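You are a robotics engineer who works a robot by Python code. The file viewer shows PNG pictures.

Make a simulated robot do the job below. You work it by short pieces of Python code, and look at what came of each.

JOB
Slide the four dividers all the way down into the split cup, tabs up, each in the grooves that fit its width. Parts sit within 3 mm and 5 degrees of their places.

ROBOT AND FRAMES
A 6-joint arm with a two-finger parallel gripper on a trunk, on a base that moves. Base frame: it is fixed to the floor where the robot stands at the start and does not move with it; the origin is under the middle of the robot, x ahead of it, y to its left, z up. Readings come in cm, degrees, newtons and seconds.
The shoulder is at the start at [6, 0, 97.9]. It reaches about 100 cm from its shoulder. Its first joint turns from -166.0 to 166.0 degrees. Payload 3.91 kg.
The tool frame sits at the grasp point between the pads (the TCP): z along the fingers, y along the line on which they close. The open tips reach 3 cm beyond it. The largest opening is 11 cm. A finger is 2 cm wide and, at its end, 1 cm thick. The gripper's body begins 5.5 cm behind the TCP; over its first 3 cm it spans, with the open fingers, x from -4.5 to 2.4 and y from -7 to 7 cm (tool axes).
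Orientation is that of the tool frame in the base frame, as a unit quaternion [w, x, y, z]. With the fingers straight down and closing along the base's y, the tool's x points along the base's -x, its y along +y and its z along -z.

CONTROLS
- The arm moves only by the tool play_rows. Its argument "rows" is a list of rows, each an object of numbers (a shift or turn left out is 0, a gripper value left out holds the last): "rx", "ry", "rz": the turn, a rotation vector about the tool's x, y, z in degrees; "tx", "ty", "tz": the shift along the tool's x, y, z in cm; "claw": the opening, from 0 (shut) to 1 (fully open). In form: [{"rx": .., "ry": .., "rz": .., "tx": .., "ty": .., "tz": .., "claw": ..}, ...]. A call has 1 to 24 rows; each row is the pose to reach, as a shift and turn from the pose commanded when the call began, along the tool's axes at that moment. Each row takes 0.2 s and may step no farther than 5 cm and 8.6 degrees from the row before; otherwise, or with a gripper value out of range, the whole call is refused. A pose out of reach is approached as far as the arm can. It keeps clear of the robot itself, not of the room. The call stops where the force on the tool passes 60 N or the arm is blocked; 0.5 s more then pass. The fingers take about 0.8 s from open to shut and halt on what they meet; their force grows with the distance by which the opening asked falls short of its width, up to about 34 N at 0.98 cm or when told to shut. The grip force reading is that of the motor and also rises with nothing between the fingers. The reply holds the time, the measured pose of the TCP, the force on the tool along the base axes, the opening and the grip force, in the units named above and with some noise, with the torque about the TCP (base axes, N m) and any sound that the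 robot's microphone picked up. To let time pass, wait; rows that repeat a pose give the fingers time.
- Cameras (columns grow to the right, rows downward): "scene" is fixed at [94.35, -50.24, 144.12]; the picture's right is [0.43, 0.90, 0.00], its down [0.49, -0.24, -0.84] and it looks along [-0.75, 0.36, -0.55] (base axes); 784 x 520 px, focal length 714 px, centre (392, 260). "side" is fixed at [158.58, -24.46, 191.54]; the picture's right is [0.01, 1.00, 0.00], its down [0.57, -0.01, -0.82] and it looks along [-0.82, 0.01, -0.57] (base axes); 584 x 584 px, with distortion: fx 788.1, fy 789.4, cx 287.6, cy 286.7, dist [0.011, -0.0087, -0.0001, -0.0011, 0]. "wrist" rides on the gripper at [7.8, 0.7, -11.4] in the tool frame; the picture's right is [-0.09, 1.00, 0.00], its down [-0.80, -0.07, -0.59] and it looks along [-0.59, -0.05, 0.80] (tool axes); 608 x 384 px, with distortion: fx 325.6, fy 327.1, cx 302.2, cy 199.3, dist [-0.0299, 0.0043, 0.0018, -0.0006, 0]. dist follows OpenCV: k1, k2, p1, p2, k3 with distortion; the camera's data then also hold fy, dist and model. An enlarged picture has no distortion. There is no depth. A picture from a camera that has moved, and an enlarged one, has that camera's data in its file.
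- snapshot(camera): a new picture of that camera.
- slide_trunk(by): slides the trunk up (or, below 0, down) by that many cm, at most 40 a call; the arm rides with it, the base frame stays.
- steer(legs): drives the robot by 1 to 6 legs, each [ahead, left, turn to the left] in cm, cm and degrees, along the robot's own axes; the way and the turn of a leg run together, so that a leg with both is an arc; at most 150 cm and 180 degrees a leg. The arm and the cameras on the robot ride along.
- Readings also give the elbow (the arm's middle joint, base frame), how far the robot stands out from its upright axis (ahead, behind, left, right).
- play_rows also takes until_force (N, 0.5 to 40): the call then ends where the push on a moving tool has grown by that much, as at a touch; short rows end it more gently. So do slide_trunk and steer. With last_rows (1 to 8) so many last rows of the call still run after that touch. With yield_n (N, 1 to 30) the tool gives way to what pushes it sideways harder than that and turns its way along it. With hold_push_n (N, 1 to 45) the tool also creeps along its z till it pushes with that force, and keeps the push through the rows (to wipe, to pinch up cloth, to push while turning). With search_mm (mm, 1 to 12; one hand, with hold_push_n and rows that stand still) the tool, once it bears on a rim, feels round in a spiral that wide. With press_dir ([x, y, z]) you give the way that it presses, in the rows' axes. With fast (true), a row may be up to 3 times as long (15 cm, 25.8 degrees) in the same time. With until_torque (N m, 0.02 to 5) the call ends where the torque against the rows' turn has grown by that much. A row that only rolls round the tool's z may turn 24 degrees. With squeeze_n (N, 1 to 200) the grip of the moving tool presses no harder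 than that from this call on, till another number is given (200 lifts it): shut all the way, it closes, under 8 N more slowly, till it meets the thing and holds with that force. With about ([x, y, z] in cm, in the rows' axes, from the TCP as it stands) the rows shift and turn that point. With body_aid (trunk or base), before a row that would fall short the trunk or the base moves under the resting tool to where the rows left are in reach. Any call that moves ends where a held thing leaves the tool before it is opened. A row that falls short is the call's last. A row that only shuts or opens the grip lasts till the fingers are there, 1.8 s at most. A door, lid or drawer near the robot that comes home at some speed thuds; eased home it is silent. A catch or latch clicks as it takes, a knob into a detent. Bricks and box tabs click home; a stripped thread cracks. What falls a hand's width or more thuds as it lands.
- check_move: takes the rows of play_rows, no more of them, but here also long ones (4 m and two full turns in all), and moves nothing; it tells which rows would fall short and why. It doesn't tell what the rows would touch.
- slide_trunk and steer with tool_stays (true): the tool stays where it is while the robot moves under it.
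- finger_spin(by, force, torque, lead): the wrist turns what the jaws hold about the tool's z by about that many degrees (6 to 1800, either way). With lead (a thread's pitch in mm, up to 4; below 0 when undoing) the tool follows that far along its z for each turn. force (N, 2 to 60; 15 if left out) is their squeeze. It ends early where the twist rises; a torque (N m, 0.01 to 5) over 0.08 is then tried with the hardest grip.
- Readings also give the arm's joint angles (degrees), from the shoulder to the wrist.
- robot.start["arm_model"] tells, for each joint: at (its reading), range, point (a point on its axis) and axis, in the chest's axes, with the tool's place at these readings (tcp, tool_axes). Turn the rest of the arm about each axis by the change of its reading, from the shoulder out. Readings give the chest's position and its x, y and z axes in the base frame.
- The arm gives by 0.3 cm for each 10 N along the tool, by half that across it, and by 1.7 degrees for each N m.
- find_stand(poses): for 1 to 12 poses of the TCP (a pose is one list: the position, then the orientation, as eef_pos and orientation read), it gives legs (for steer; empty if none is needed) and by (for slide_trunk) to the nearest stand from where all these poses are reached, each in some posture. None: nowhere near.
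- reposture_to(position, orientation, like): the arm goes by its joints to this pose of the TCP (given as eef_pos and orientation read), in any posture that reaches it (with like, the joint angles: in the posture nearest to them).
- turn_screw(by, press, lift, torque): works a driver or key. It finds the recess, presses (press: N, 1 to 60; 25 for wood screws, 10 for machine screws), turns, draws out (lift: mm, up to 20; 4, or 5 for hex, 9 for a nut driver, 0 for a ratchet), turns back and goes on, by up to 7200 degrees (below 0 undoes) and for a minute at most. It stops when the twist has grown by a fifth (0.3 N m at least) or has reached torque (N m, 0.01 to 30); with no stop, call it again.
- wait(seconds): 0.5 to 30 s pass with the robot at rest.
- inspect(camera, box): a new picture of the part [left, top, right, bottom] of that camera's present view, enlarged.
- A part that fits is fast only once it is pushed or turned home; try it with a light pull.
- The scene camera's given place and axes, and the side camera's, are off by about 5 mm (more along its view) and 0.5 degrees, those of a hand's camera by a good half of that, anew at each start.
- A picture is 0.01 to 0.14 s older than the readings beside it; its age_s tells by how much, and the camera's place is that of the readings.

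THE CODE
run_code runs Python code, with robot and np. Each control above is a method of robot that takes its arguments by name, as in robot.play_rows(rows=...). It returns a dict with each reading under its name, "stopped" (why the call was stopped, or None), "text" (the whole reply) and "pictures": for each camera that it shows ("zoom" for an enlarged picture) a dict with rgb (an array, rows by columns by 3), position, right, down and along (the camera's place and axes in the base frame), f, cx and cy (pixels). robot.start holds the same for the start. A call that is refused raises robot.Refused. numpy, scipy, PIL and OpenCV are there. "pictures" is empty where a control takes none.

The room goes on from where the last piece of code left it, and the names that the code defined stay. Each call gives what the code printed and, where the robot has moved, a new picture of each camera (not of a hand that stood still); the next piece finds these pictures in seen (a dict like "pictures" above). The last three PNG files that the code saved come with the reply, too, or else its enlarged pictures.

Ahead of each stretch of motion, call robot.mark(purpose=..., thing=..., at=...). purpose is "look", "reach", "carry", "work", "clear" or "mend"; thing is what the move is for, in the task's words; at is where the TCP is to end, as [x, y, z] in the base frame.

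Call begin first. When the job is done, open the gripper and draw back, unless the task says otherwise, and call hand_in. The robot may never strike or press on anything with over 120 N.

Request:
begin()

```text
The code runs in /workdir/runs/start0.
time_s: 0.0
eef_pos: [50.3, 3.95, 113.42]
orientation: [0.001, 0.0, 1.0, -0.001]
force: [-0.3, 0.4, 0.4]
wrist_torque: [0.02, -0.02, -0.02]
opening: 11.01
gripper_force: 0.1
joint angles: [-13.6, 17.4, 0.0, 74.9, 0.0, 87.7, 13.6]
elbow: [14.13, 2.02, 140.34]
trunk travel left (down, up): [-39.4, 14.6]
robot x, y, heading: [-0.23, -0.1, 0.2]
stands out: [54.7, 28.0, 28.0, 28.0]
chest position: [-0.04, 0.01, 97.98]
chest axes: [[1.0, 0.0, -0.0007], [0.0, 1.0, -0.0002], [0.0007, 0.0002, 1.0]]
at 0 s; pictures: scene, wrist, side
```

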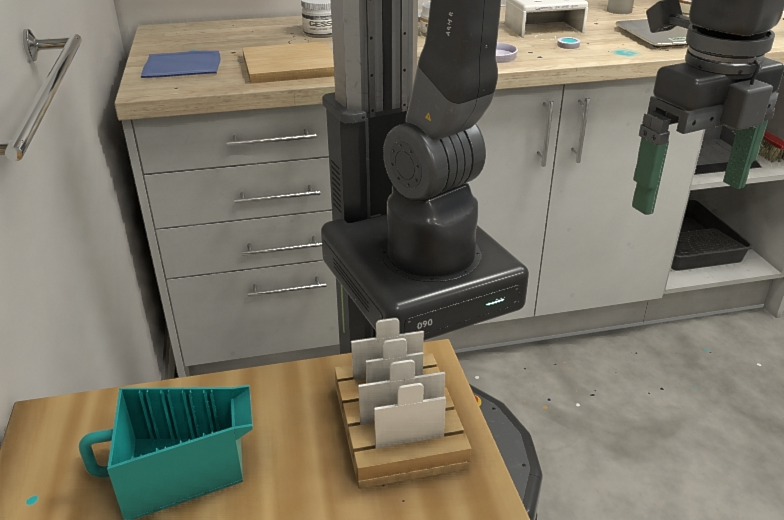

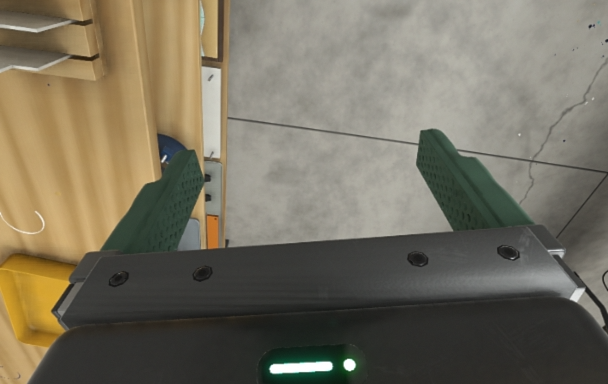

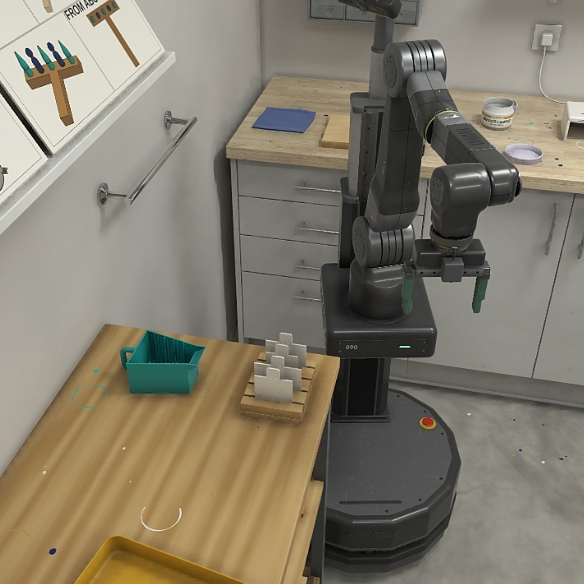

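```python
import cv2
from PIL import Image
print(robot.start.keys())
for k,v in robot.start.items():
    if k not in('pictures',): print(k,v)
for c,p in robot.start['pictures'].items():
    print(c,{k:v for k,v in p.items() if k!='rgb'})
z1=robot.inspect(camera='scene',box=[70,370,270,520])
z2=robot.inspect(camera='scene',box=[310,305,490,495])
z3=robot.inspect(camera='side',box=[110,315,215,405])
print(z1['text'])
```

```text
dict_keys(['stopped', 'text', 'time_s', 'eef_pos', 'orientation', 'force', 'wrist_torque', 'opening', 'gripper_force', 'joint angles', 'elbow', 'trunk travel left (down, up)', 'robot x, y, heading', 'stands out', 'chest position', 'chest axes', 'pictures', 'arm_model'])
stopped None
text time_s: 0.0
eef_pos: [50.3, 3.95, 113.42]
orientation: [0.001, 0.0, 1.0, -0.001]
force: [-0.3, 0.4, 0.4]
wrist_torque: [0.02, -0.02, -0.02]
opening: 11.01
gripper_force: 0.1
joint angles: [-13.6, 17.4, 0.0, 74.9, 0.0, 87.7, 13.6]
elbow: [14.13, 2.02, 140.34]
trunk travel left (down, up): [-39.4, 14.6]
robot x, y, heading: [-0.23, -0.1, 0.2]
stands out: [54.7, 28.0, 28.0, 28.0]
chest position: [-0.04, 0.01, 97.98]
chest axes: [[1.0, 0.0, -0.0007], [0.0, 1.0, -0.0002], [0.0007, 0.0002, 1.0]]
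time_s 0.0
eef_pos [50.3, 3.95, 113.42]
orientation [0.001, 0.0, 1.0, -0.001]
force [-0.3, 0.4, 0.4]
wrist_torque [0.02, -0.02, -0.02]
opening 11.01
gripper_force 0.1
joint angles [-13.6, 17.4, 0.0, 74.9, 0.0, 87.7, 13.6]
elbow [14.13, 2.02, 140.34]
trunk travel left (down, up) [-39.4, 14.6]
robot x, y, heading [-0.23, -0.1, 0.2]
stands out [54.7, 28.0, 28.0, 28.0]
chest position [-0.04, 0.01, 97.98]
chest axes [[1.0, 0.0, -0.0007], [0.0, 1.0, -0.0002], [0.0007, 0.0002, 1.0]]
arm_model {'at': [-13.61, 17.37, 0.0, 74.88, 0.0, 87.74, 13.59], 'range': [[-164.0, 164.0], [-84.0, 118.0], [0.0, 0.0], [2.0, 152.0], [-164.0, 164.0], [-115.0, 115.0], [-172.0, 172.0]], 'point': [[5.94, -0.01, -17.98], [5.93, -0.02, 0.02], [9.67, 0.89, 12.33], [13.74, 1.87, 42.55], [24.74, 4.54, 37.11], [50.05, 3.97, 36.16], [50.06, 3.97, 29.16]], 'axis': [[0.0007, 0.0002, -1.0], [-0.2353, 0.9719, 0.0], [0.0, 0.0, 0.0], [-0.2353, 0.9719, 0.0], [0.9712, 0.2351, -0.0387], [-0.2353, 0.9719, 0.0], [0.0007, 0.0002, -1.0]], 'slides': [False, False, False, False, False, False, False], 'tcp': [50.07, 3.97, 15.66], 'tool_axes': [[-1.0, -0.0003, -0.0007], [-0.0003, 1.0, 0.0002], [0.0007, 0.0002, -1.0]]}
scene {'position': array([ 94.35, -50.24, 144.12]), 'right': array([0.4327, 0.9016, 0.    ]), 'down': array([ 0.493 , -0.2366, -0.8372]), 'along': array([-0.7548,  0.3622, -0.5468]), 'f': 714.3, 'cx': 392.0, 'cy': 260.0, 'age_s': 0.087}
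wrist {'position': array([ 42.39,   4.72, 124.86]), 'right': array([8.680e-02, 9.962e-01, 2.000e-04]), 'down': array([ 0.8011, -0.0699,  0.5945]), 'along': array([ 0.5923, -0.0514, -0.8041]), 'f': 325.6, 'cx': 302.2, 'cy': 199.3, 'fy': 327.1, 'dist': array([-0.0299,  0.0043,  0.0018, -0.0006,  0.    ]), 'model': 'radial', 'age_s': 0.027}
side {'position': array([158.58, -24.46, 191.54]), 'right': array([0.0147, 0.9999, 0.    ]), 'down': array([ 0.5711, -0.0084, -0.8208]), 'along': array([-0.8208,  0.012 , -0.5711]), 'f': 788.1, 'cx': 287.6, 'cy': 286.7, 'fy': 789.4, 'dist': array([ 0.011 , -0.0087, -0.0001, -0.0011,  0.    ]), 'model': 'radial', 'age_s': 0.063}
3.47 times; it has an f, cx and cy of its own
at 0 s; pictures: 002_zoom.png, 003_zoom.png, 004_zoom.png
```

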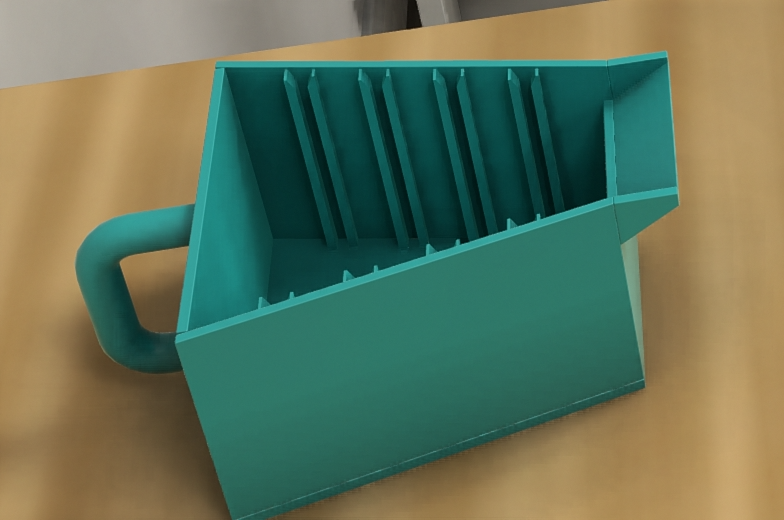

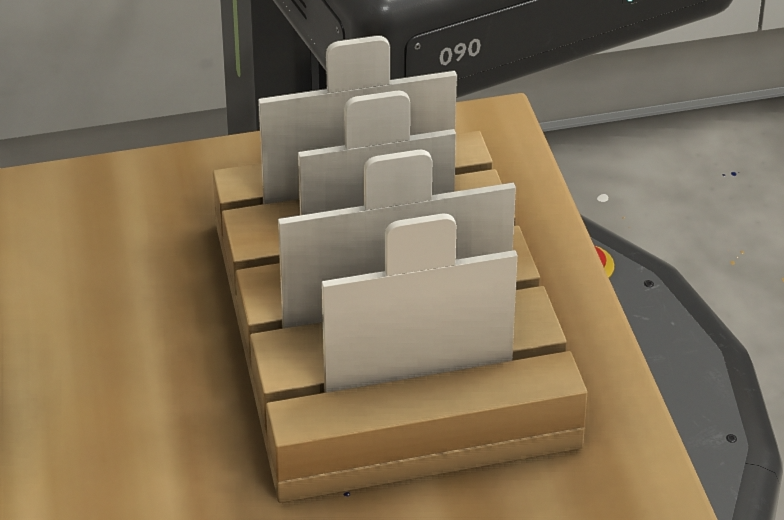

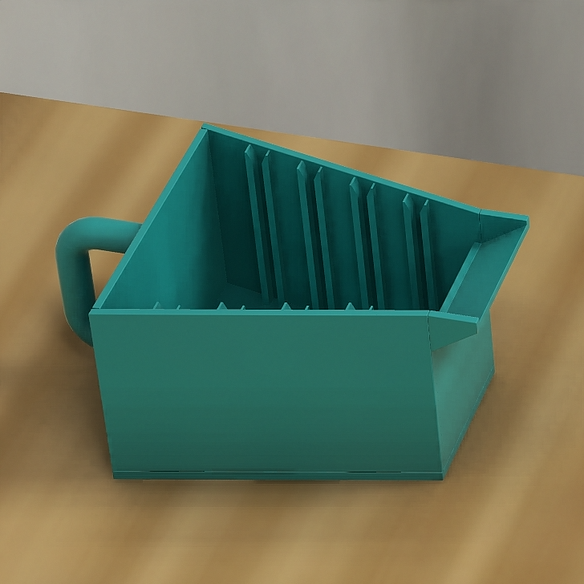

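```python
from scipy.spatial.transform import Rotation as Rot
from scipy.optimize import least_squares
def cam_K(p):
    return np.array([[p['f'],0,p['cx']],[0,p.get('fy',p['f']),p['cy']],[0,0,1.]])
def cam_R(p):
    M=np.array([p['right'],p['down'],p['along']],float)
    U,_,Vt=np.linalg.svd(M); return U@Vt
def cam_dist(p):
    d=p.get('dist',None)
    return np.zeros(5) if d is None else np.array(d,float)
def ray(p,uv):
    n=cv2.undistortPoints(np.array([[uv]],float),cam_K(p),cam_dist(p))[0,0]
    d=cam_R(p).T@np.array([n[0],n[1],1.]); return np.array(p['position'],float),d/np.linalg.norm(d)
def proj(p,X):
    X=np.atleast_2d(np.array(X,float))
    Xc=(X-np.array(p['position']))@cam_R(p).T
    uv,_=cv2.projectPoints(Xc,np.zeros(3),np.zeros(3),cam_K(p),cam_dist(p)); return uv[:,0]
def tri(obs):
    A=np.zeros((3,3));b=np.zeros(3)
    for p,uv in obs:
        o,d=ray(p,uv);M=np.eye(3)-np.outer(d,d);A+=M;b+=M@o
    X=np.linalg.solve(A,b)
    r=[np.linalg.norm(np.cross(X-ray(p,uv)[0],ray(p,uv)[1])) for p,uv in obs]
    return X,np.round(r,2)
def onz(p,uv,z):
    o,d=ray(p,uv);return o+d*(z-o[2])/d[2]
np.set_printoptions(precision=3,suppress=True,linewidth=160)
z4=robot.inspect(camera='side',box=[228,325,333,430])
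Z={k:v['pictures']['zoom'] for k,v in dict(sc_cup=z1,sc_rack=z2,sd_cup=z3,sd_rack=z4).items()}
for k,p in Z.items(): print(k,{a:b for a,b in p.items() if a!='rgb'},p['rgb'].shape)
```

```text
sc_cup {'position': array([ 94.35, -50.24, 144.12]), 'right': array([0.433, 0.902, 0.   ]), 'down': array([ 0.493, -0.237, -0.837]), 'along': array([-0.755,  0.362, -0.547]), 'f': 2476.4, 'cx': 1161.6, 'cy': -381.3, 'age_s': 0.087} (520, 784, 3)
sc_rack {'position': array([ 94.35, -50.24, 144.12]), 'right': array([0.433, 0.902, 0.   ]), 'down': array([ 0.493, -0.237, -0.837]), 'along': array([-0.755,  0.362, -0.547]), 'f': 1955.0, 'cx': 370.1, 'cy': -123.2, 'age_s': 0.087} (520, 784, 3)
sd_cup {'position': array([158.58, -24.46, 191.54]), 'right': array([0.015, 1.   , 0.   ]), 'down': array([ 0.571, -0.008, -0.821]), 'along': array([-0.821,  0.012, -0.571]), 'f': 4390.8, 'cx': 988.0, 'cy': -115.4, 'age_s': 0.063} (584, 584, 3)
sd_rack {'position': array([158.58, -24.46, 191.54]), 'right': array([0.015, 1.   , 0.   ]), 'down': array([ 0.571, -0.008, -0.821]), 'along': array([-0.821,  0.012, -0.571]), 'f': 4383.9, 'cx': 331.4, 'cy': -212.1, 'age_s': 0.063} (584, 584, 3)
at 0 s; pictures: 005_zoom.png
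```

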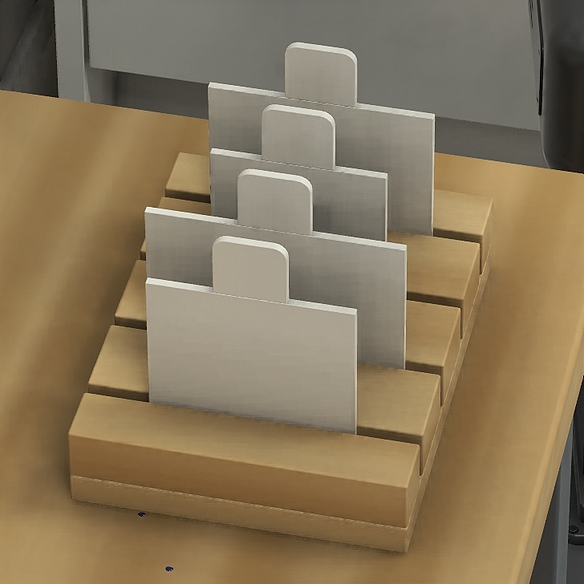

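```python
pts={'D1L':((260,100),(209,84)),'D1R':((456,72),(435,115)),'D2L':((299,153),(211,150)),'D2R':((455,131),(387,175)),
'D3L':((279,220),(146,209)),'D3R':((515,185),(407,246)),'D4L':((323,283),(147,280)),'D4R':((517,253),(357,311)),
'T1':((358,38),(321,46)),'T2':((377,93),(299,108)),'T3':((398,152),(275,173)),'T4':((421,217),(251,241)),
'rackBL':((279,502),(72,500)),'rackBR':((583,447),(407,552)),'rackTL':((276,446),(69,434)),'rackTR':((587,390),(408,487)),
'D4Lb':((326,392),(149,402)),'D4Rb':((513,360),(356,434))}
P={}
for k,(a,b) in pts.items():
    P[k],r=tri([(Z['sc_rack'],a),(Z['sd_rack'],b)]);print(k,P[k],r)
for i in '1234':
    d=P['D'+i+'R']-P['D'+i+'L'];print(i,np.linalg.norm(d),np.degrees(np.arctan2(d[1],d[0])),(P['D'+i+'R']+P['D'+i+'L'])/2)
cp={'FL':((216,62),(204,123)),'FR':((608,60),(481,210)),'NL':((176,340),(90,314)),'NR':((614,203),(430,315)),'SF':((667,52),(528,216)),'SN':((678,192),(478,321)),'NRb':((645,387),(443,480)),'NLb':((235,523),(114,479))}
for k,(a,b) in cp.items():
    P[k],r=tri([(Z['sc_cup'],a),(Z['sd_cup'],b)]);print(k,P[k],r)
for a,b in [('FL','NL'),('FR','NR'),('FL','FR'),('NL','NR')]:
    d=P[b]-P[a];print(a,b,np.linalg.norm(d),np.degrees(np.arctan2(d[1],d[0])))
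```

```text
D1L [ 35.518 -27.127  92.437] [0.46 0.46]
D1R [ 37.622 -19.071  92.628] [0.45 0.45]
D2L [ 39.369 -27.044  92.555] [0.45 0.45]
D2R [ 41.012 -20.885  92.699] [0.46 0.46]
D3L [ 42.614 -29.293  92.616] [0.47 0.47]
D3R [ 44.989 -20.327  92.847] [0.48 0.48]
D4L [ 46.533 -29.205  92.793] [0.48 0.48]
D4R [ 48.386 -22.123  92.949] [0.48 0.48]
T1 [ 36.469 -23.085  94.928] [0.41 0.41]
T2 [ 40.014 -23.917  94.968] [0.43 0.43]
T3 [ 43.678 -24.785  95.111] [0.42 0.42]
T4 [ 47.299 -25.625  95.19 ] [0.44 0.44]
rackBL [ 48.729 -32.047  84.704] [0.54 0.54]
rackBR [ 51.523 -20.528  84.832] [0.51 0.51]
rackTL [ 48.562 -32.035  87.623] [0.54 0.54]
rackTR [ 51.371 -20.484  87.761] [0.46 0.46]
D4Lb [ 46.97  -29.311  87.584] [0.53 0.53]
D4Rb [ 48.692 -22.187  87.632] [0.5 0.5]
1 8.329005435757937 75.36350109630226 [ 36.57  -23.099  92.533]
2 6.376016112264349 75.05622054214896 [ 40.19  -23.965  92.627]
3 9.278476079960226 75.16322987951673 [ 43.801 -24.81   92.731]
4 7.32161666035797 75.33660899293173 [ 47.46  -25.664  92.871]
FL [ 28.942 -52.     90.081] [0.59 0.59]
FR [ 35.613 -41.04   91.274] [0.53 0.53]
NL [ 41.844 -54.268  91.851] [0.61 0.61]
NR [ 41.684 -42.398  91.484] [0.58 0.58]
SF [ 36.133 -39.31   91.373] [0.55 0.55]
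SN [ 42.263 -40.66   91.685] [0.57 0.57]
NRb [ 42.56  -42.451  84.571] [0.61 0.61]
NLb [ 42.768 -54.128  85.092] [0.59 0.59]
FL NL 13.218634737162136 -9.969964390255507
FR NR 6.224290660883378 -12.610301304214635
FL FR 12.885973020013418 58.67338880264869
NL NR 11.876833855645767 90.7736227966618
at 0 s; pictures: none, as the robot has not moved
```

```python
def zoom(name,cam,box):
    r=robot.inspect(camera=cam,box=[int(b) for b in box]); Z[name]=r['pictures']['zoom']; Z[name]['cam']=cam; Z[name]['pose']=CUR; return r
CUR='p0'
for k in Z: Z[k]['cam']='scene' if k.startswith('sc') else 'side'; Z[k]['pose']='p0'
r=zoom('w0_rack','wrist',[0,0,152,96]); print(r.keys(), r['text'])
zoom('sc0_f','scene',[615,110,784,222])
zoom('sd0_f','side',[395,235,495,335])
r=robot.snapshot(camera='wrist'); print(r.keys(), r['text']); print({a:b for a,b in r['pictures']['wrist'].items() if a!='rgb'})
print({a:b for a,b in Z['w0_rack'].items() if a!='rgb'})
```

```text
dict_keys(['stopped', 'text', '3.77 times; it has an f, cx and cy of its own', 'pictures']) 3.77 times; it has an f, cx and cy of its own
dict_keys(['stopped', 'text', 'taken', 'pictures']) taken
{'position': array([ 42.39,   4.72, 124.86]), 'right': array([0.087, 0.996, 0.   ]), 'down': array([ 0.801, -0.07 ,  0.595]), 'along': array([ 0.592, -0.051, -0.804]), 'f': 325.6, 'cx': 302.2, 'cy': 199.3, 'fy': 327.1, 'dist': array([-0.03 ,  0.004,  0.002, -0.001,  0.   ]), 'model': 'radial', 'age_s': 0.027}
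{'position': array([ 42.39,   4.72, 124.86]), 'right': array([0.087, 0.996, 0.   ]), 'down': array([ 0.801, -0.07 ,  0.595]), 'along': array([ 0.592, -0.051, -0.804]), 'f': 1226.5, 'cx': 1177.4, 'cy': 775.7, 'age_s': 0.027, 'cam': 'wrist', 'pose': 'p0'}
at 0 s; pictures: 006_zoom.png, 007_zoom.png, 008_zoom.png
```

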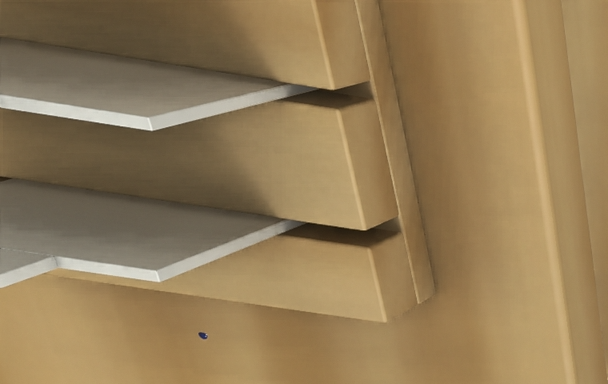

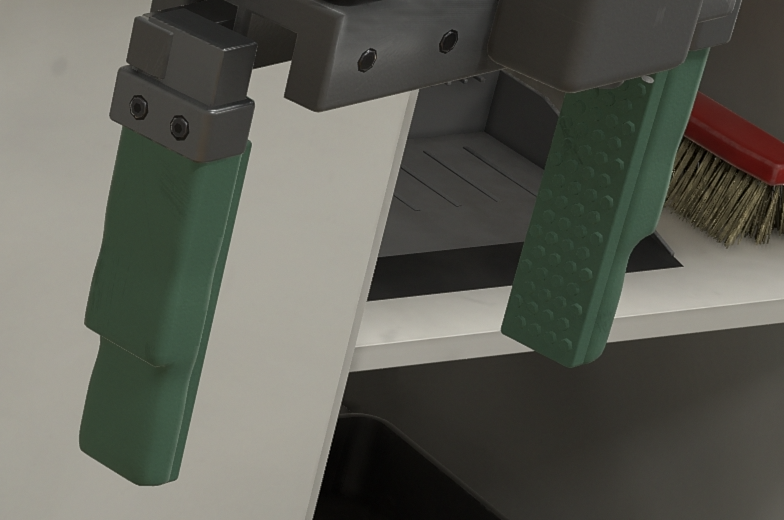

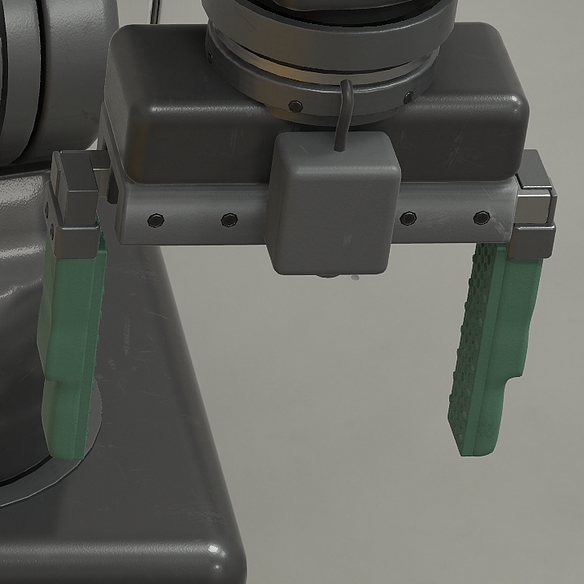

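```python
def pose_of(r):
    q=r['orientation']; return np.array(r['eef_pos'],float),Rot.from_quat([q[1],q[2],q[3],q[0]]).as_matrix()
POSE={'p0':pose_of(robot.start)}
t,R=POSE['p0']
for nm in ['sc0_f','sd0_f']:
    for x in (-1,1):
        for y in (-5.5,5.5):
            print(nm,x,y,proj(Z[nm],t+R@np.array([x,y,3])))
for x in (-1,1):
    for y in (-5.5,5.5):
        print('w',x,y,proj(robot.start['pictures']['wrist'],t+R@np.array([x,y,3])))
for k,uv in (('D1R',(157,269)),('D2R',(149,117))):
    print(k,tri([(Z['sc_rack'],pts[k][0]),(Z['sd_rack'],pts[k][1]),(Z['w0_rack'],uv)]))
    print(k,tri([(Z['sc_rack'],pts[k][0]),(Z['w0_rack'],uv)]))
    print(k,tri([(Z['sd_rack'],pts[k][1]),(Z['w0_rack'],uv)]))
for z in (91.5,92.5):
  for k in ('FL','FR','NL','NR'):
    print(z,k,onz(Z['sc_cup'],cp[k][0],z),onz(Z['sd_cup'],cp[k][1],z))
zoom('w0_fl','wrist',[110,130,262,226]);zoom('w0_fr','wrist',[380,110,532,206])
```

```text
sc0_f -1 -5.5 [[187.102 476.822]]
sc0_f -1 5.5 [[572.832 370.852]]
sc0_f 1 -5.5 [[119.81  435.073]]
sc0_f 1 5.5 [[501.296 333.519]]
sd0_f -1 -5.5 [[101.49  477.043]]
sd0_f -1 5.5 [[476.323 474.317]]
sd0_f 1 -5.5 [[ 91.704 436.465]]
sd0_f 1 5.5 [[462.031 433.816]]
w -1 -5.5 [[198.738 180.483]]
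w -1 5.5 [[408.78  164.605]]
w 1 -5.5 [[187.776 146.546]]
w 1 5.5 [[413.08  128.333]]
D1R (array([ 45.267, -19.969,  97.725]), array([2.83, 1.46, 3.05]))
D1R (array([ 45.745, -20.695,  96.687]), array([2.77, 2.77]))
D1R (array([ 46.471, -18.175,  98.95 ]), array([1.64, 1.64]))
D2R (array([ 43.53 , -20.69 ,  93.887]), array([1.33, 1.17, 2.12]))
D2R (array([ 43.817, -20.769,  93.047]), array([1.63, 1.63]))
D2R (array([ 44.183, -19.798,  94.614]), array([1.48, 1.48]))
91.5 FL [ 31.529 -52.081  91.5  ] [ 29.833 -51.588  91.5  ]
91.5 FR [ 36.616 -41.279  91.5  ] [ 35.085 -40.93   91.5  ]
91.5 NL [ 42.214 -54.599  91.5  ] [ 40.647 -54.144  91.5  ]
91.5 NR [ 42.452 -42.673  91.5  ] [ 40.876 -42.248  91.5  ]
92.5 FL [ 32.723 -52.046  92.5  ] [ 31.12  -51.316  92.5  ]
92.5 FR [ 37.713 -41.45   92.5  ] [ 36.319 -40.766  92.5  ]
92.5 NL [ 43.205 -54.516  92.5  ] [ 41.826 -53.847  92.5  ]
92.5 NR [ 43.438 -42.817  92.5  ] [ 42.052 -42.07   92.5  ]
at 0 s; pictures: 010_zoom.png, 011_zoom.png
```

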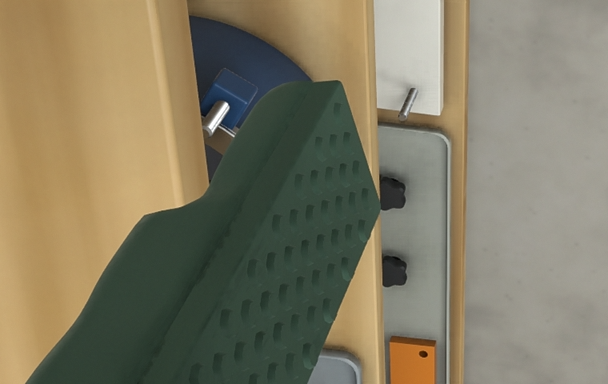

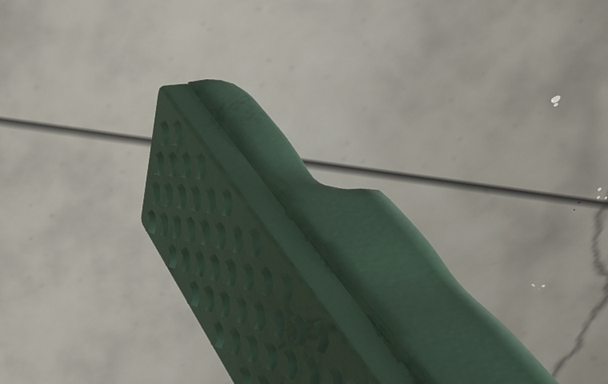

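```python
def corr(p,C):
    # C: dict cam -> 6 vector (shift in camera axes cm, rotation in camera axes deg)
    c=C[p['cam']];Rm=cam_R(p);q=dict(p)
    q['position']=np.array(p['position'])+Rm.T@c[:3]
    Rn=Rot.from_rotvec(np.radians(c[3:])).as_matrix().T@Rm
    q['right'],q['down'],q['along']=Rn; return q
OBS=[]
for k,(a,b) in pts.items():
    if k[0]!='T': OBS+=[(k,'sc_rack',a),(k,'sd_rack',b)]
for k,(a,b) in cp.items():
    if k!='NLb': OBS+=[(k,'sc_cup',a),(k,'sd_cup',b)]
OBS+=[('D4R','w0_rack',(160,281)),('D3R','w0_rack',(152,130)),('rackTR','w0_rack',(386,322)),('rackBR','w0_rack',(436,293))]
FO=[((-1,-5.5,3),'sc0_f',(177,481)),((-1,5.5,3),'sc0_f',(573,368)),((1,5.5,3),'sc0_f',(500,333)),
((-1,-5.5,3),'sd0_f',(82,460)),((-1,5.5,3),'sd0_f',(462,457)),((1,5.5,3),'sd0_f',(447,417)),
((1,-5.5,3),'w0_fl',(339,80)),((-1,-5.5,3),'w0_fl',(381,208)),((1,5.5,3),'w0_fr',(160,85)),((-1,5.5,3),'w0_fr',(141,220))]
names=sorted(set(o[0] for o in OBS))
def res(x):
    C={'scene':x[0:6],'side':x[6:12],'wrist':x[12:18]};X=dict(zip(names,x[18:].reshape(-1,3)))
    cams={n:corr(p,C) for n,p in Z.items()}
    r=[x[0:6]/[.5,.5,1,.5,.5,.5],x[6:12]/[.5,.5,1,.5,.5,.5],x[12:18]/[.3,.3,.4,.3,.3,.3]]
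    for k,n,uv in OBS: r.append((proj(cams[n],X[k])[0]-uv)/1.5)
    t,R=POSE['p0']
    for v,n,uv in FO: r.append((proj(cams[n],t+R@np.array(v))[0]-uv)/3)
    for g in (['D1L','D1R','D2L','D2R','D3L','D3R','D4L','D4R'],['FL','FR','NL','NR','SF','SN'],['rackBL','rackBR','NRb'],['rackTL','rackTR']):
        zz=np.array([X[k][2] for k in g]);r.append((zz-zz.mean())/0.02)
    return np.concatenate(r)
s=least_squares(res,np.r_[np.zeros(18),np.concatenate([P[k] for k in names])],loss='soft_l1')
print(s.cost,s.x[:18].reshape(3,6))
X=dict(zip(names,s.x[18:].reshape(-1,3)))
for k in names: print(k,X[k])
C={'scene':s.x[0:6],'side':s.x[6:12],'wrist':s.x[12:18]}
for i in '1234':
    d=X['D'+i+'R']-X['D'+i+'L'];print(i,np.linalg.norm(d),np.degrees(np.arctan2(d[1],d[0])),(X['D'+i+'R']+X['D'+i+'L'])/2)
for a,b in [('FL','NL'),('FR','NR'),('FL','FR'),('NL','NR')]:
    d=X[b]-X[a];print(a,b,np.linalg.norm(d),np.degrees(np.arctan2(d[1],d[0])))
for k,n,uv in OBS:
    e=proj(corr(Z[n],C),X[k])[0]-uv
    if np.abs(e).max()>2: print(k,n,e)
for v,n,uv in FO: print(v,n,proj(corr(Z[n],C),t+R@np.array(v))[0]-uv)
```

```text
10.268823226725264 [[ 0.649 -0.201  1.52   0.131  0.033  0.417]
 [ 0.335  0.034  0.279 -0.186  0.068  0.073]
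 [-0.381 -0.082  0.042 -0.007  0.102  0.258]]
D1L [ 36.076 -26.525  92.796]
D1R [ 37.967 -18.532  92.795]
D2L [ 39.74  -26.433  92.796]
D2R [ 41.23  -20.318  92.795]
D3L [ 42.866 -28.654  92.796]
D3R [ 45.059 -19.727  92.797]
D4L [ 46.56  -28.549  92.796]
D4Lb [ 46.75  -28.618  87.385]
D4R [ 48.284 -21.493  92.795]
D4Rb [ 48.398 -21.522  87.325]
FL [ 31.336 -50.798  91.999]
FR [ 36.495 -40.233  92.   ]
NL [ 41.915 -53.333  91.999]
NR [ 42.218 -41.599  91.998]
NRb [ 42.221 -41.666  84.311]
SF [ 36.91  -38.537  92.   ]
SN [ 42.596 -39.881  92.   ]
rackBL [ 48.298 -31.32   84.311]
rackBR [ 51.014 -19.838  84.311]
rackTL [ 48.294 -31.325  87.398]
rackTR [ 51.01  -19.836  87.399]
1 8.213454744708512 76.69087846630524 [ 37.021 -22.529  92.795]
2 6.2945321372175025 76.30632115057149 [ 40.485 -23.375  92.795]
3 9.191644040907665 76.20056085781172 [ 43.963 -24.19   92.796]
4 7.263210211932146 76.26639205837671 [ 47.422 -25.021  92.795]
FL NL 10.878271337260145 -13.47558441934627
FR NR 5.88328402355495 -13.424249452788644
FL FR 11.757264416661513 63.973335344553846
NL NR 11.737977107901894 88.5222058533649
(-1, -5.5, 3) sc0_f [ 1.813 -0.439]
(-1, 5.5, 3) sc0_f [-1.125  1.262]
(1, 5.5, 3) sc0_f [-1.506 -1.346]
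(-1, -5.5, 3) sd0_f [4.086 0.352]
(-1, 5.5, 3) sd0_f [-0.515  0.128]
(1, 5.5, 3) sd0_f [ 0.264 -0.409]
(1, -5.5, 3) w0_fl [ 0.06  -3.306]
(-1, -5.5, 3) w0_fl [0.873 2.569]
(1, 5.5, 3) w0_fr [-0.633 -2.266]
(-1, 5.5, 3) w0_fr [-0.934  4.434]
at 0 s; pictures: none, as the robot has not moved
```

```python
S0={c:dict(robot.start['pictures'][c],cam=c) for c in ('scene','side','wrist')}
sc,sd=corr(S0['scene'],C),corr(S0['side'],C)
print('bar end',tri([(sc,(76,39)),(sd,(192,122))]))
print('bar end2',tri([(sc,(15,153)),(sd,(131,199))]))
print('mount',tri([(sc,(30,45)),(sd,(168,118))]))
for uv in [(106,324),(0,475),(338,357),(291,583)]: print('table',onz(sd,uv,84.3))
for k in ('T1','T2','T3','T4'):
    print(k,tri([(corr(Z['sc_rack'],C),pts[k][0]),(corr(Z['sd_rack'],C),pts[k][1])]))
def Rdown(ax_deg):
    a=np.radians(ax_deg);x=np.array([np.cos(a),np.sin(a),0]);z=np.array([0,0,-1.]);return np.c_[x,np.cross(z,x),z]
def row(t0,R0,t,R,claw=None):
    d=R0.T@(np.array(t)-t0);rv=np.degrees(Rot.from_matrix(R0.T@R).as_rotvec())
    r=dict(tx=float(d[0]),ty=float(d[1]),tz=float(d[2]),rx=float(rv[0]),ry=float(rv[1]),rz=float(rv[2]))
    if claw is not None:r['claw']=float(claw)
    return r
t0,R0=POSE['p0']
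rows=[row(t0,R0,[43.85,-24.17,102],Rdown(256.3)),row(t0,R0,[43.85,-24.17,96],Rdown(256.3)),row(t0,R0,[43.85,-24.17,108],Rdown(256.3)),row(t0,R0,[37,-50,108],Rdown(166.3)),row(t0,R0,[37,-50,95],Rdown(166.3)),row(t0,R0,[37,-22.5,102],Rdown(256.3)),row(t0,R0,[37,-22.5,96],Rdown(256.3))]
print(robot.check_move(rows=rows)['text'])
```

```text
bar end (array([-24.097, -44.71 , 113.195]), array([0.06, 0.06]))
bar end2 (array([ 10.677, -54.878, 110.902]), array([0.07, 0.07]))
mount (array([-29.977, -51.263, 111.707]), array([0.06, 0.06]))
table [ 19.295 -62.121  84.3  ]
table [ 62.495 -73.276  84.3  ]
table [ 31.462 -11.496  84.3  ]
table [ 84.998 -22.42   84.3  ]
T1 (array([ 37.004, -22.537,  95.224]), array([0.02, 0.02]))
T2 (array([ 40.395, -23.348,  95.179]), array([0.01, 0.01]))
T3 (array([ 43.909, -24.196,  95.231]), array([0.03, 0.03]))
T4 (array([ 47.378, -25.015,  95.209]), array([0.03, 0.03]))
every row is in reach
at 0 s; pictures: scene, wrist, side
```

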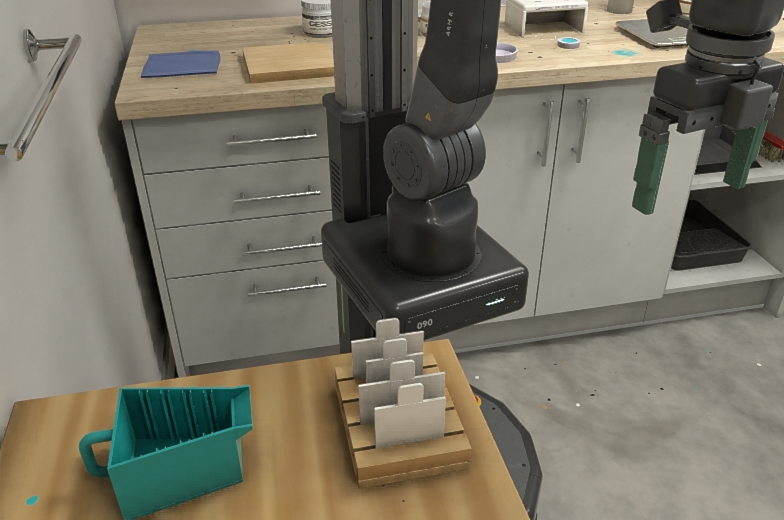

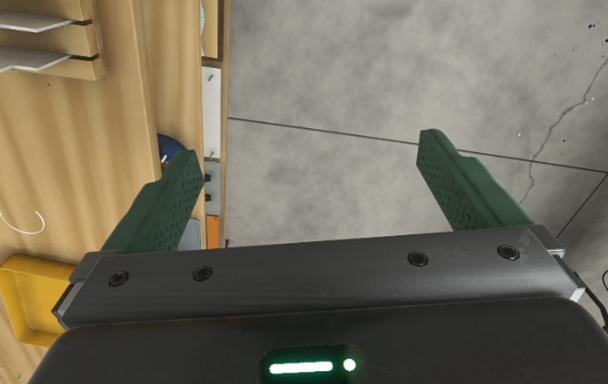

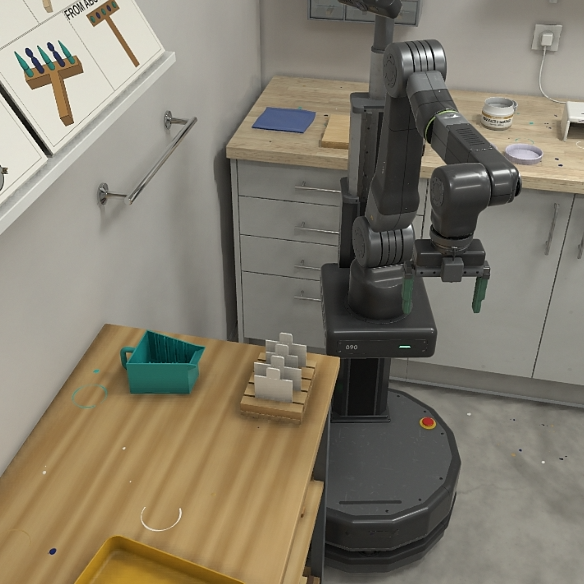

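```python
CMD=[POSE['p0'][0].copy(),POSE['p0'][1].copy()]
CLAW=[1.0]
LOG=[]
def show(r):
    t,R=pose_of(r)
    print('stopped:',r['stopped'],'| pos',t,'xdir %.2f'%(np.degrees(np.arctan2(R[1,0],R[0,0]))%360),'z',R[:,2],'F',r['force'],'T',r['wrist_torque'],'open',r['opening'],'gf',r['gripper_force'],'t',r['time_s'])
    print('  cmd',CMD[0],'joints',r['joint angles'],'chest',r['chest position'])
def play(poses,**kw):
    rows=[row(CMD[0],CMD[1],*p) for p in poses]
    r=robot.play_rows(rows=rows,**kw)
    if r['stopped'] is None:
        CMD[0],CMD[1]=np.array(poses[-1][0],float),poses[-1][1].copy()
    else:
        CMD[0],CMD[1]=pose_of(r); print(r['text'])
    for p in poses:
        if len(p)>2 and p[2] is not None: CLAW[0]=p[2]
    LOG.append(r);show(r);return r
def bez(ctrl,n=400):
    from math import comb
    ctrl=np.array(ctrl,float);m=len(ctrl)-1;u=np.linspace(0,1,n)[:,None]
    return sum(comb(m,i)*u**i*(1-u)**(m-i)*ctrl[i] for i in range(m+1))
def ease(u): 
    u=np.clip(u,0,1);return 0.5-0.5*np.cos(np.pi*u)
def along_path(pl,R1,n,claw=None,rot=(0,1),cl=(0,1)):
    pl=np.array(pl);L=np.r_[0,np.cumsum(np.linalg.norm(np.diff(pl,axis=0),axis=1))];L/=L[-1]
    rv=Rot.from_matrix(CMD[1].T@R1).as_rotvec();out=[]
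    w=np.minimum(1,np.minimum(np.arange(1,n+1),np.arange(n,0,-1))/3.5);ss=np.cumsum(w)/w.sum()
    for s_ in ss:
        p=np.array([np.interp(s_,L,pl[:,j]) for j in range(3)])
        a=np.clip((s_-rot[0])/(rot[1]-rot[0]),0,1);b=np.clip((s_-cl[0])/(cl[1]-cl[0]),0,1)
        out.append((p,CMD[1]@Rot.from_rotvec(rv*a).as_matrix(),None if claw is None else CLAW[0]+(claw-CLAW[0])*b))
    return out
def steps(poses):
    pp=[(CMD[0],CMD[1])]+[p[:2] for p in poses]
    return max(np.linalg.norm(a[0]-b[0]) for a,b in zip(pp,pp[1:])),max(np.degrees(Rot.from_matrix(a[1].T@b[1]).magnitude()) for a,b in zip(pp,pp[1:]))
tgt=np.array([43.8,-24.16,101.0])
ps=along_path(bez([CMD[0],[45,-19,111],tgt+[0,0,7],tgt]),Rdown(256.3),14,claw=0.22,rot=(0,0.95),cl=(0,0.9))
print(steps(ps))
robot.mark(purpose='reach',thing='widest divider',at=[43.8,-24.16,96.1])
r=play(ps);CUR='p1';POSE[CUR]=pose_of(r)
print(r['pictures'].keys())
```

```text
(np.float64(2.9893844788002766), np.float64(7.027645015386266))
stopped: None | pos [ 43.52 -24.26 101.16] xdir 256.19 z [-0.001  0.002 -1.   ] F [0.0, -0.4, 0.6] T [-0.02, -0.01, -0.03] open 2.42 gf 0.2 t 3.8
  cmd [ 43.8  -24.16 101.  ] joints [24.2, 23.3, 0.0, 88.1, 0.0, 68.8, -100.6] chest [0.02, -0.08, 97.85]
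dict_keys([])
at 4 s; pictures: scene, wrist, side
```

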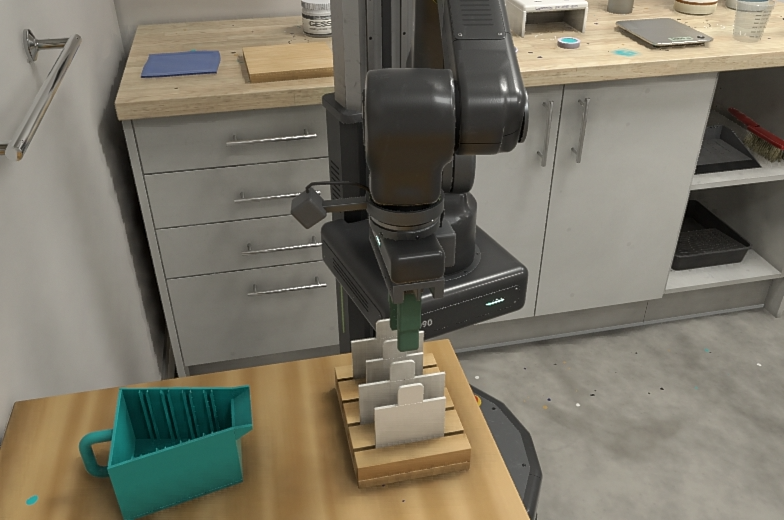

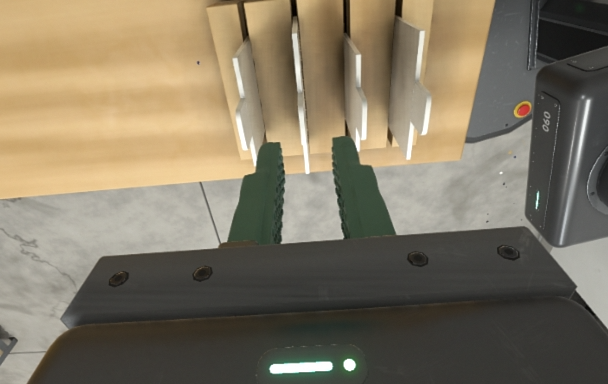

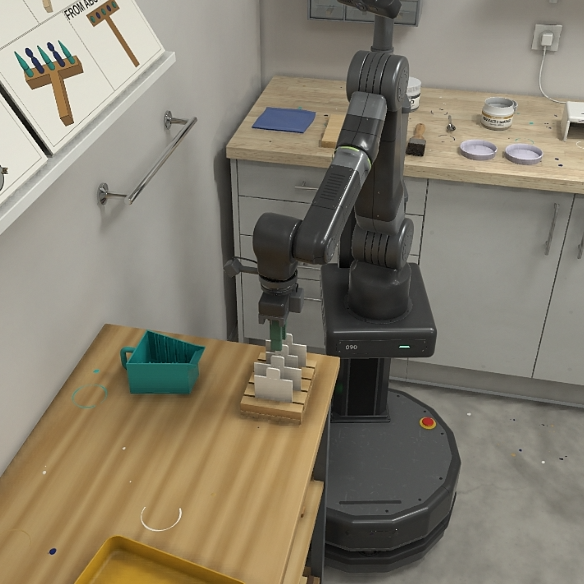

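```python
w=seen['wrist'];w0=robot.start['pictures']['wrist']
np.set_printoptions(precision=4)
for ww,pn in ((w0,'p0'),(w,'p1')):
    t,R=POSE[pn];print(ww['position'],R.T@(ww['position']-t));print(cam_R(ww)@R)
    print(cam_R(ww))
print(Rdown(180).T@(w0['position']-[50.2,4,113.45]),cam_R(w0)@Rdown(180),cam_R(w)@Rdown(256.3))
np.set_printoptions(precision=3)
zoom('w1_a','wrist',[200,0,450,180])
zoom('sc1_f','scene',[340,285,480,395])
zoom('sd1_f','side',[228,305,328,405])
```

```text
[ 42.39   4.72 124.86] [  7.8871   0.7471 -11.4573]
[[-0.0868  0.9962 -0.002 ]
 [-0.8022 -0.0711 -0.5928]
 [-0.5907 -0.0498  0.8054]]
[[ 0.0868  0.9962  0.0002]
 [ 0.8011 -0.0699  0.5945]
 [ 0.5923 -0.0514 -0.8041]]
[ 41.21 -31.52 112.42] [  7.5876   0.5283 -11.2686]
[[-0.0861  0.9963 -0.0023]
 [-0.8017 -0.0706 -0.5935]
 [-0.5915 -0.0492  0.8048]]
[[-0.947   0.3213  0.004 ]
 [ 0.2607  0.7607  0.5944]
 [ 0.188   0.5639 -0.8042]]
[  7.81   0.72 -11.41] [[-0.0868  0.9962 -0.0002]
 [-0.8011 -0.0699 -0.5945]
 [-0.5923 -0.0514  0.8041]] [[-0.0879  0.9961 -0.004 ]
 [-0.8008 -0.0731 -0.5944]
 [-0.5924 -0.0491  0.8042]]
at 4 s; pictures: 016_zoom.png, 017_zoom.png, 018_zoom.png
```

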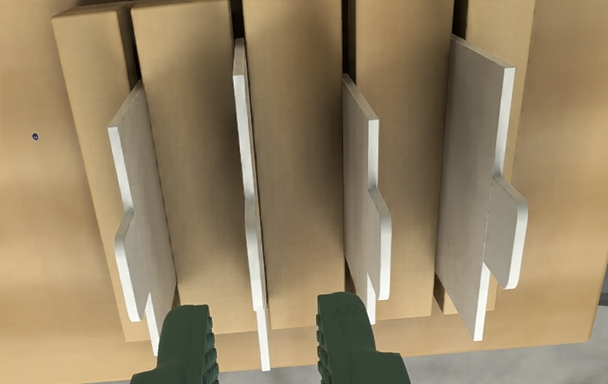

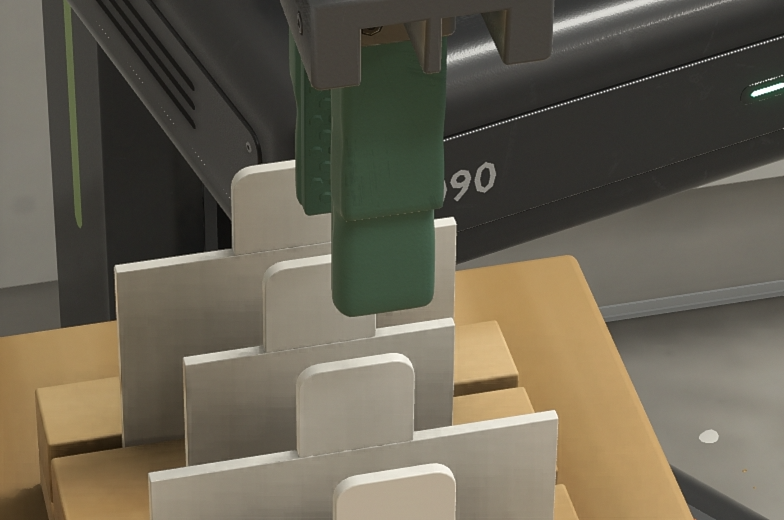

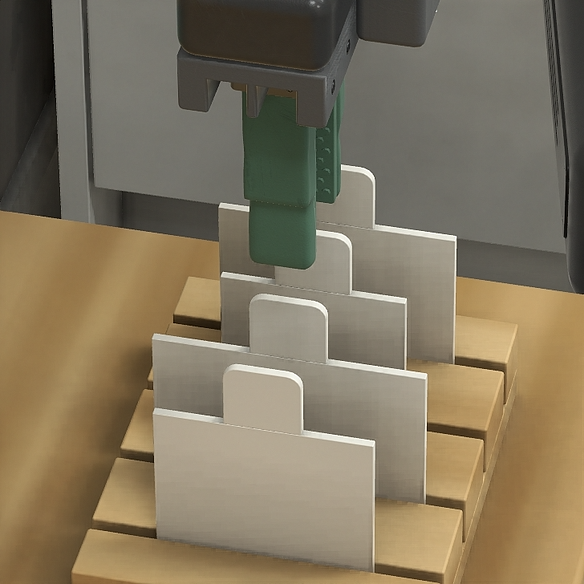

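```python
MR=cam_R(w0)@Rdown(180); MT=np.array([7.8,0.7,-11.4])
def tool_from_cam(p):
    R=cam_R(p).T@MR; return np.array(p['position'])-R@MT,R
t0r,R0r=pose_of(robot.start);t0t,R0t=tool_from_cam(w0)
D=R0t@R0r.T
CMD[0],CMD[1]=t0t+D@(tgt-t0r),D@Rdown(256.3)
t1,R1=tool_from_cam(w)
print(CMD[0],t1,np.degrees(Rot.from_matrix(CMD[1].T@R1).as_rotvec()))
POSE['p0']=(t0t,R0t);POSE['p1']=(t1,R1)
zoom('w1_b','wrist',[225,0,345,76])
zoom('w1_c','wrist',[325,0,445,76])
zoom('w1_d','wrist',[290,95,440,190])
```

```text
[ 43.665 -24.065 100.997] [ 43.705 -24.098 101.019] [-0.078  0.071  0.066]
at 4 s; pictures: 019_zoom.png, 020_zoom.png, 021_zoom.png
```

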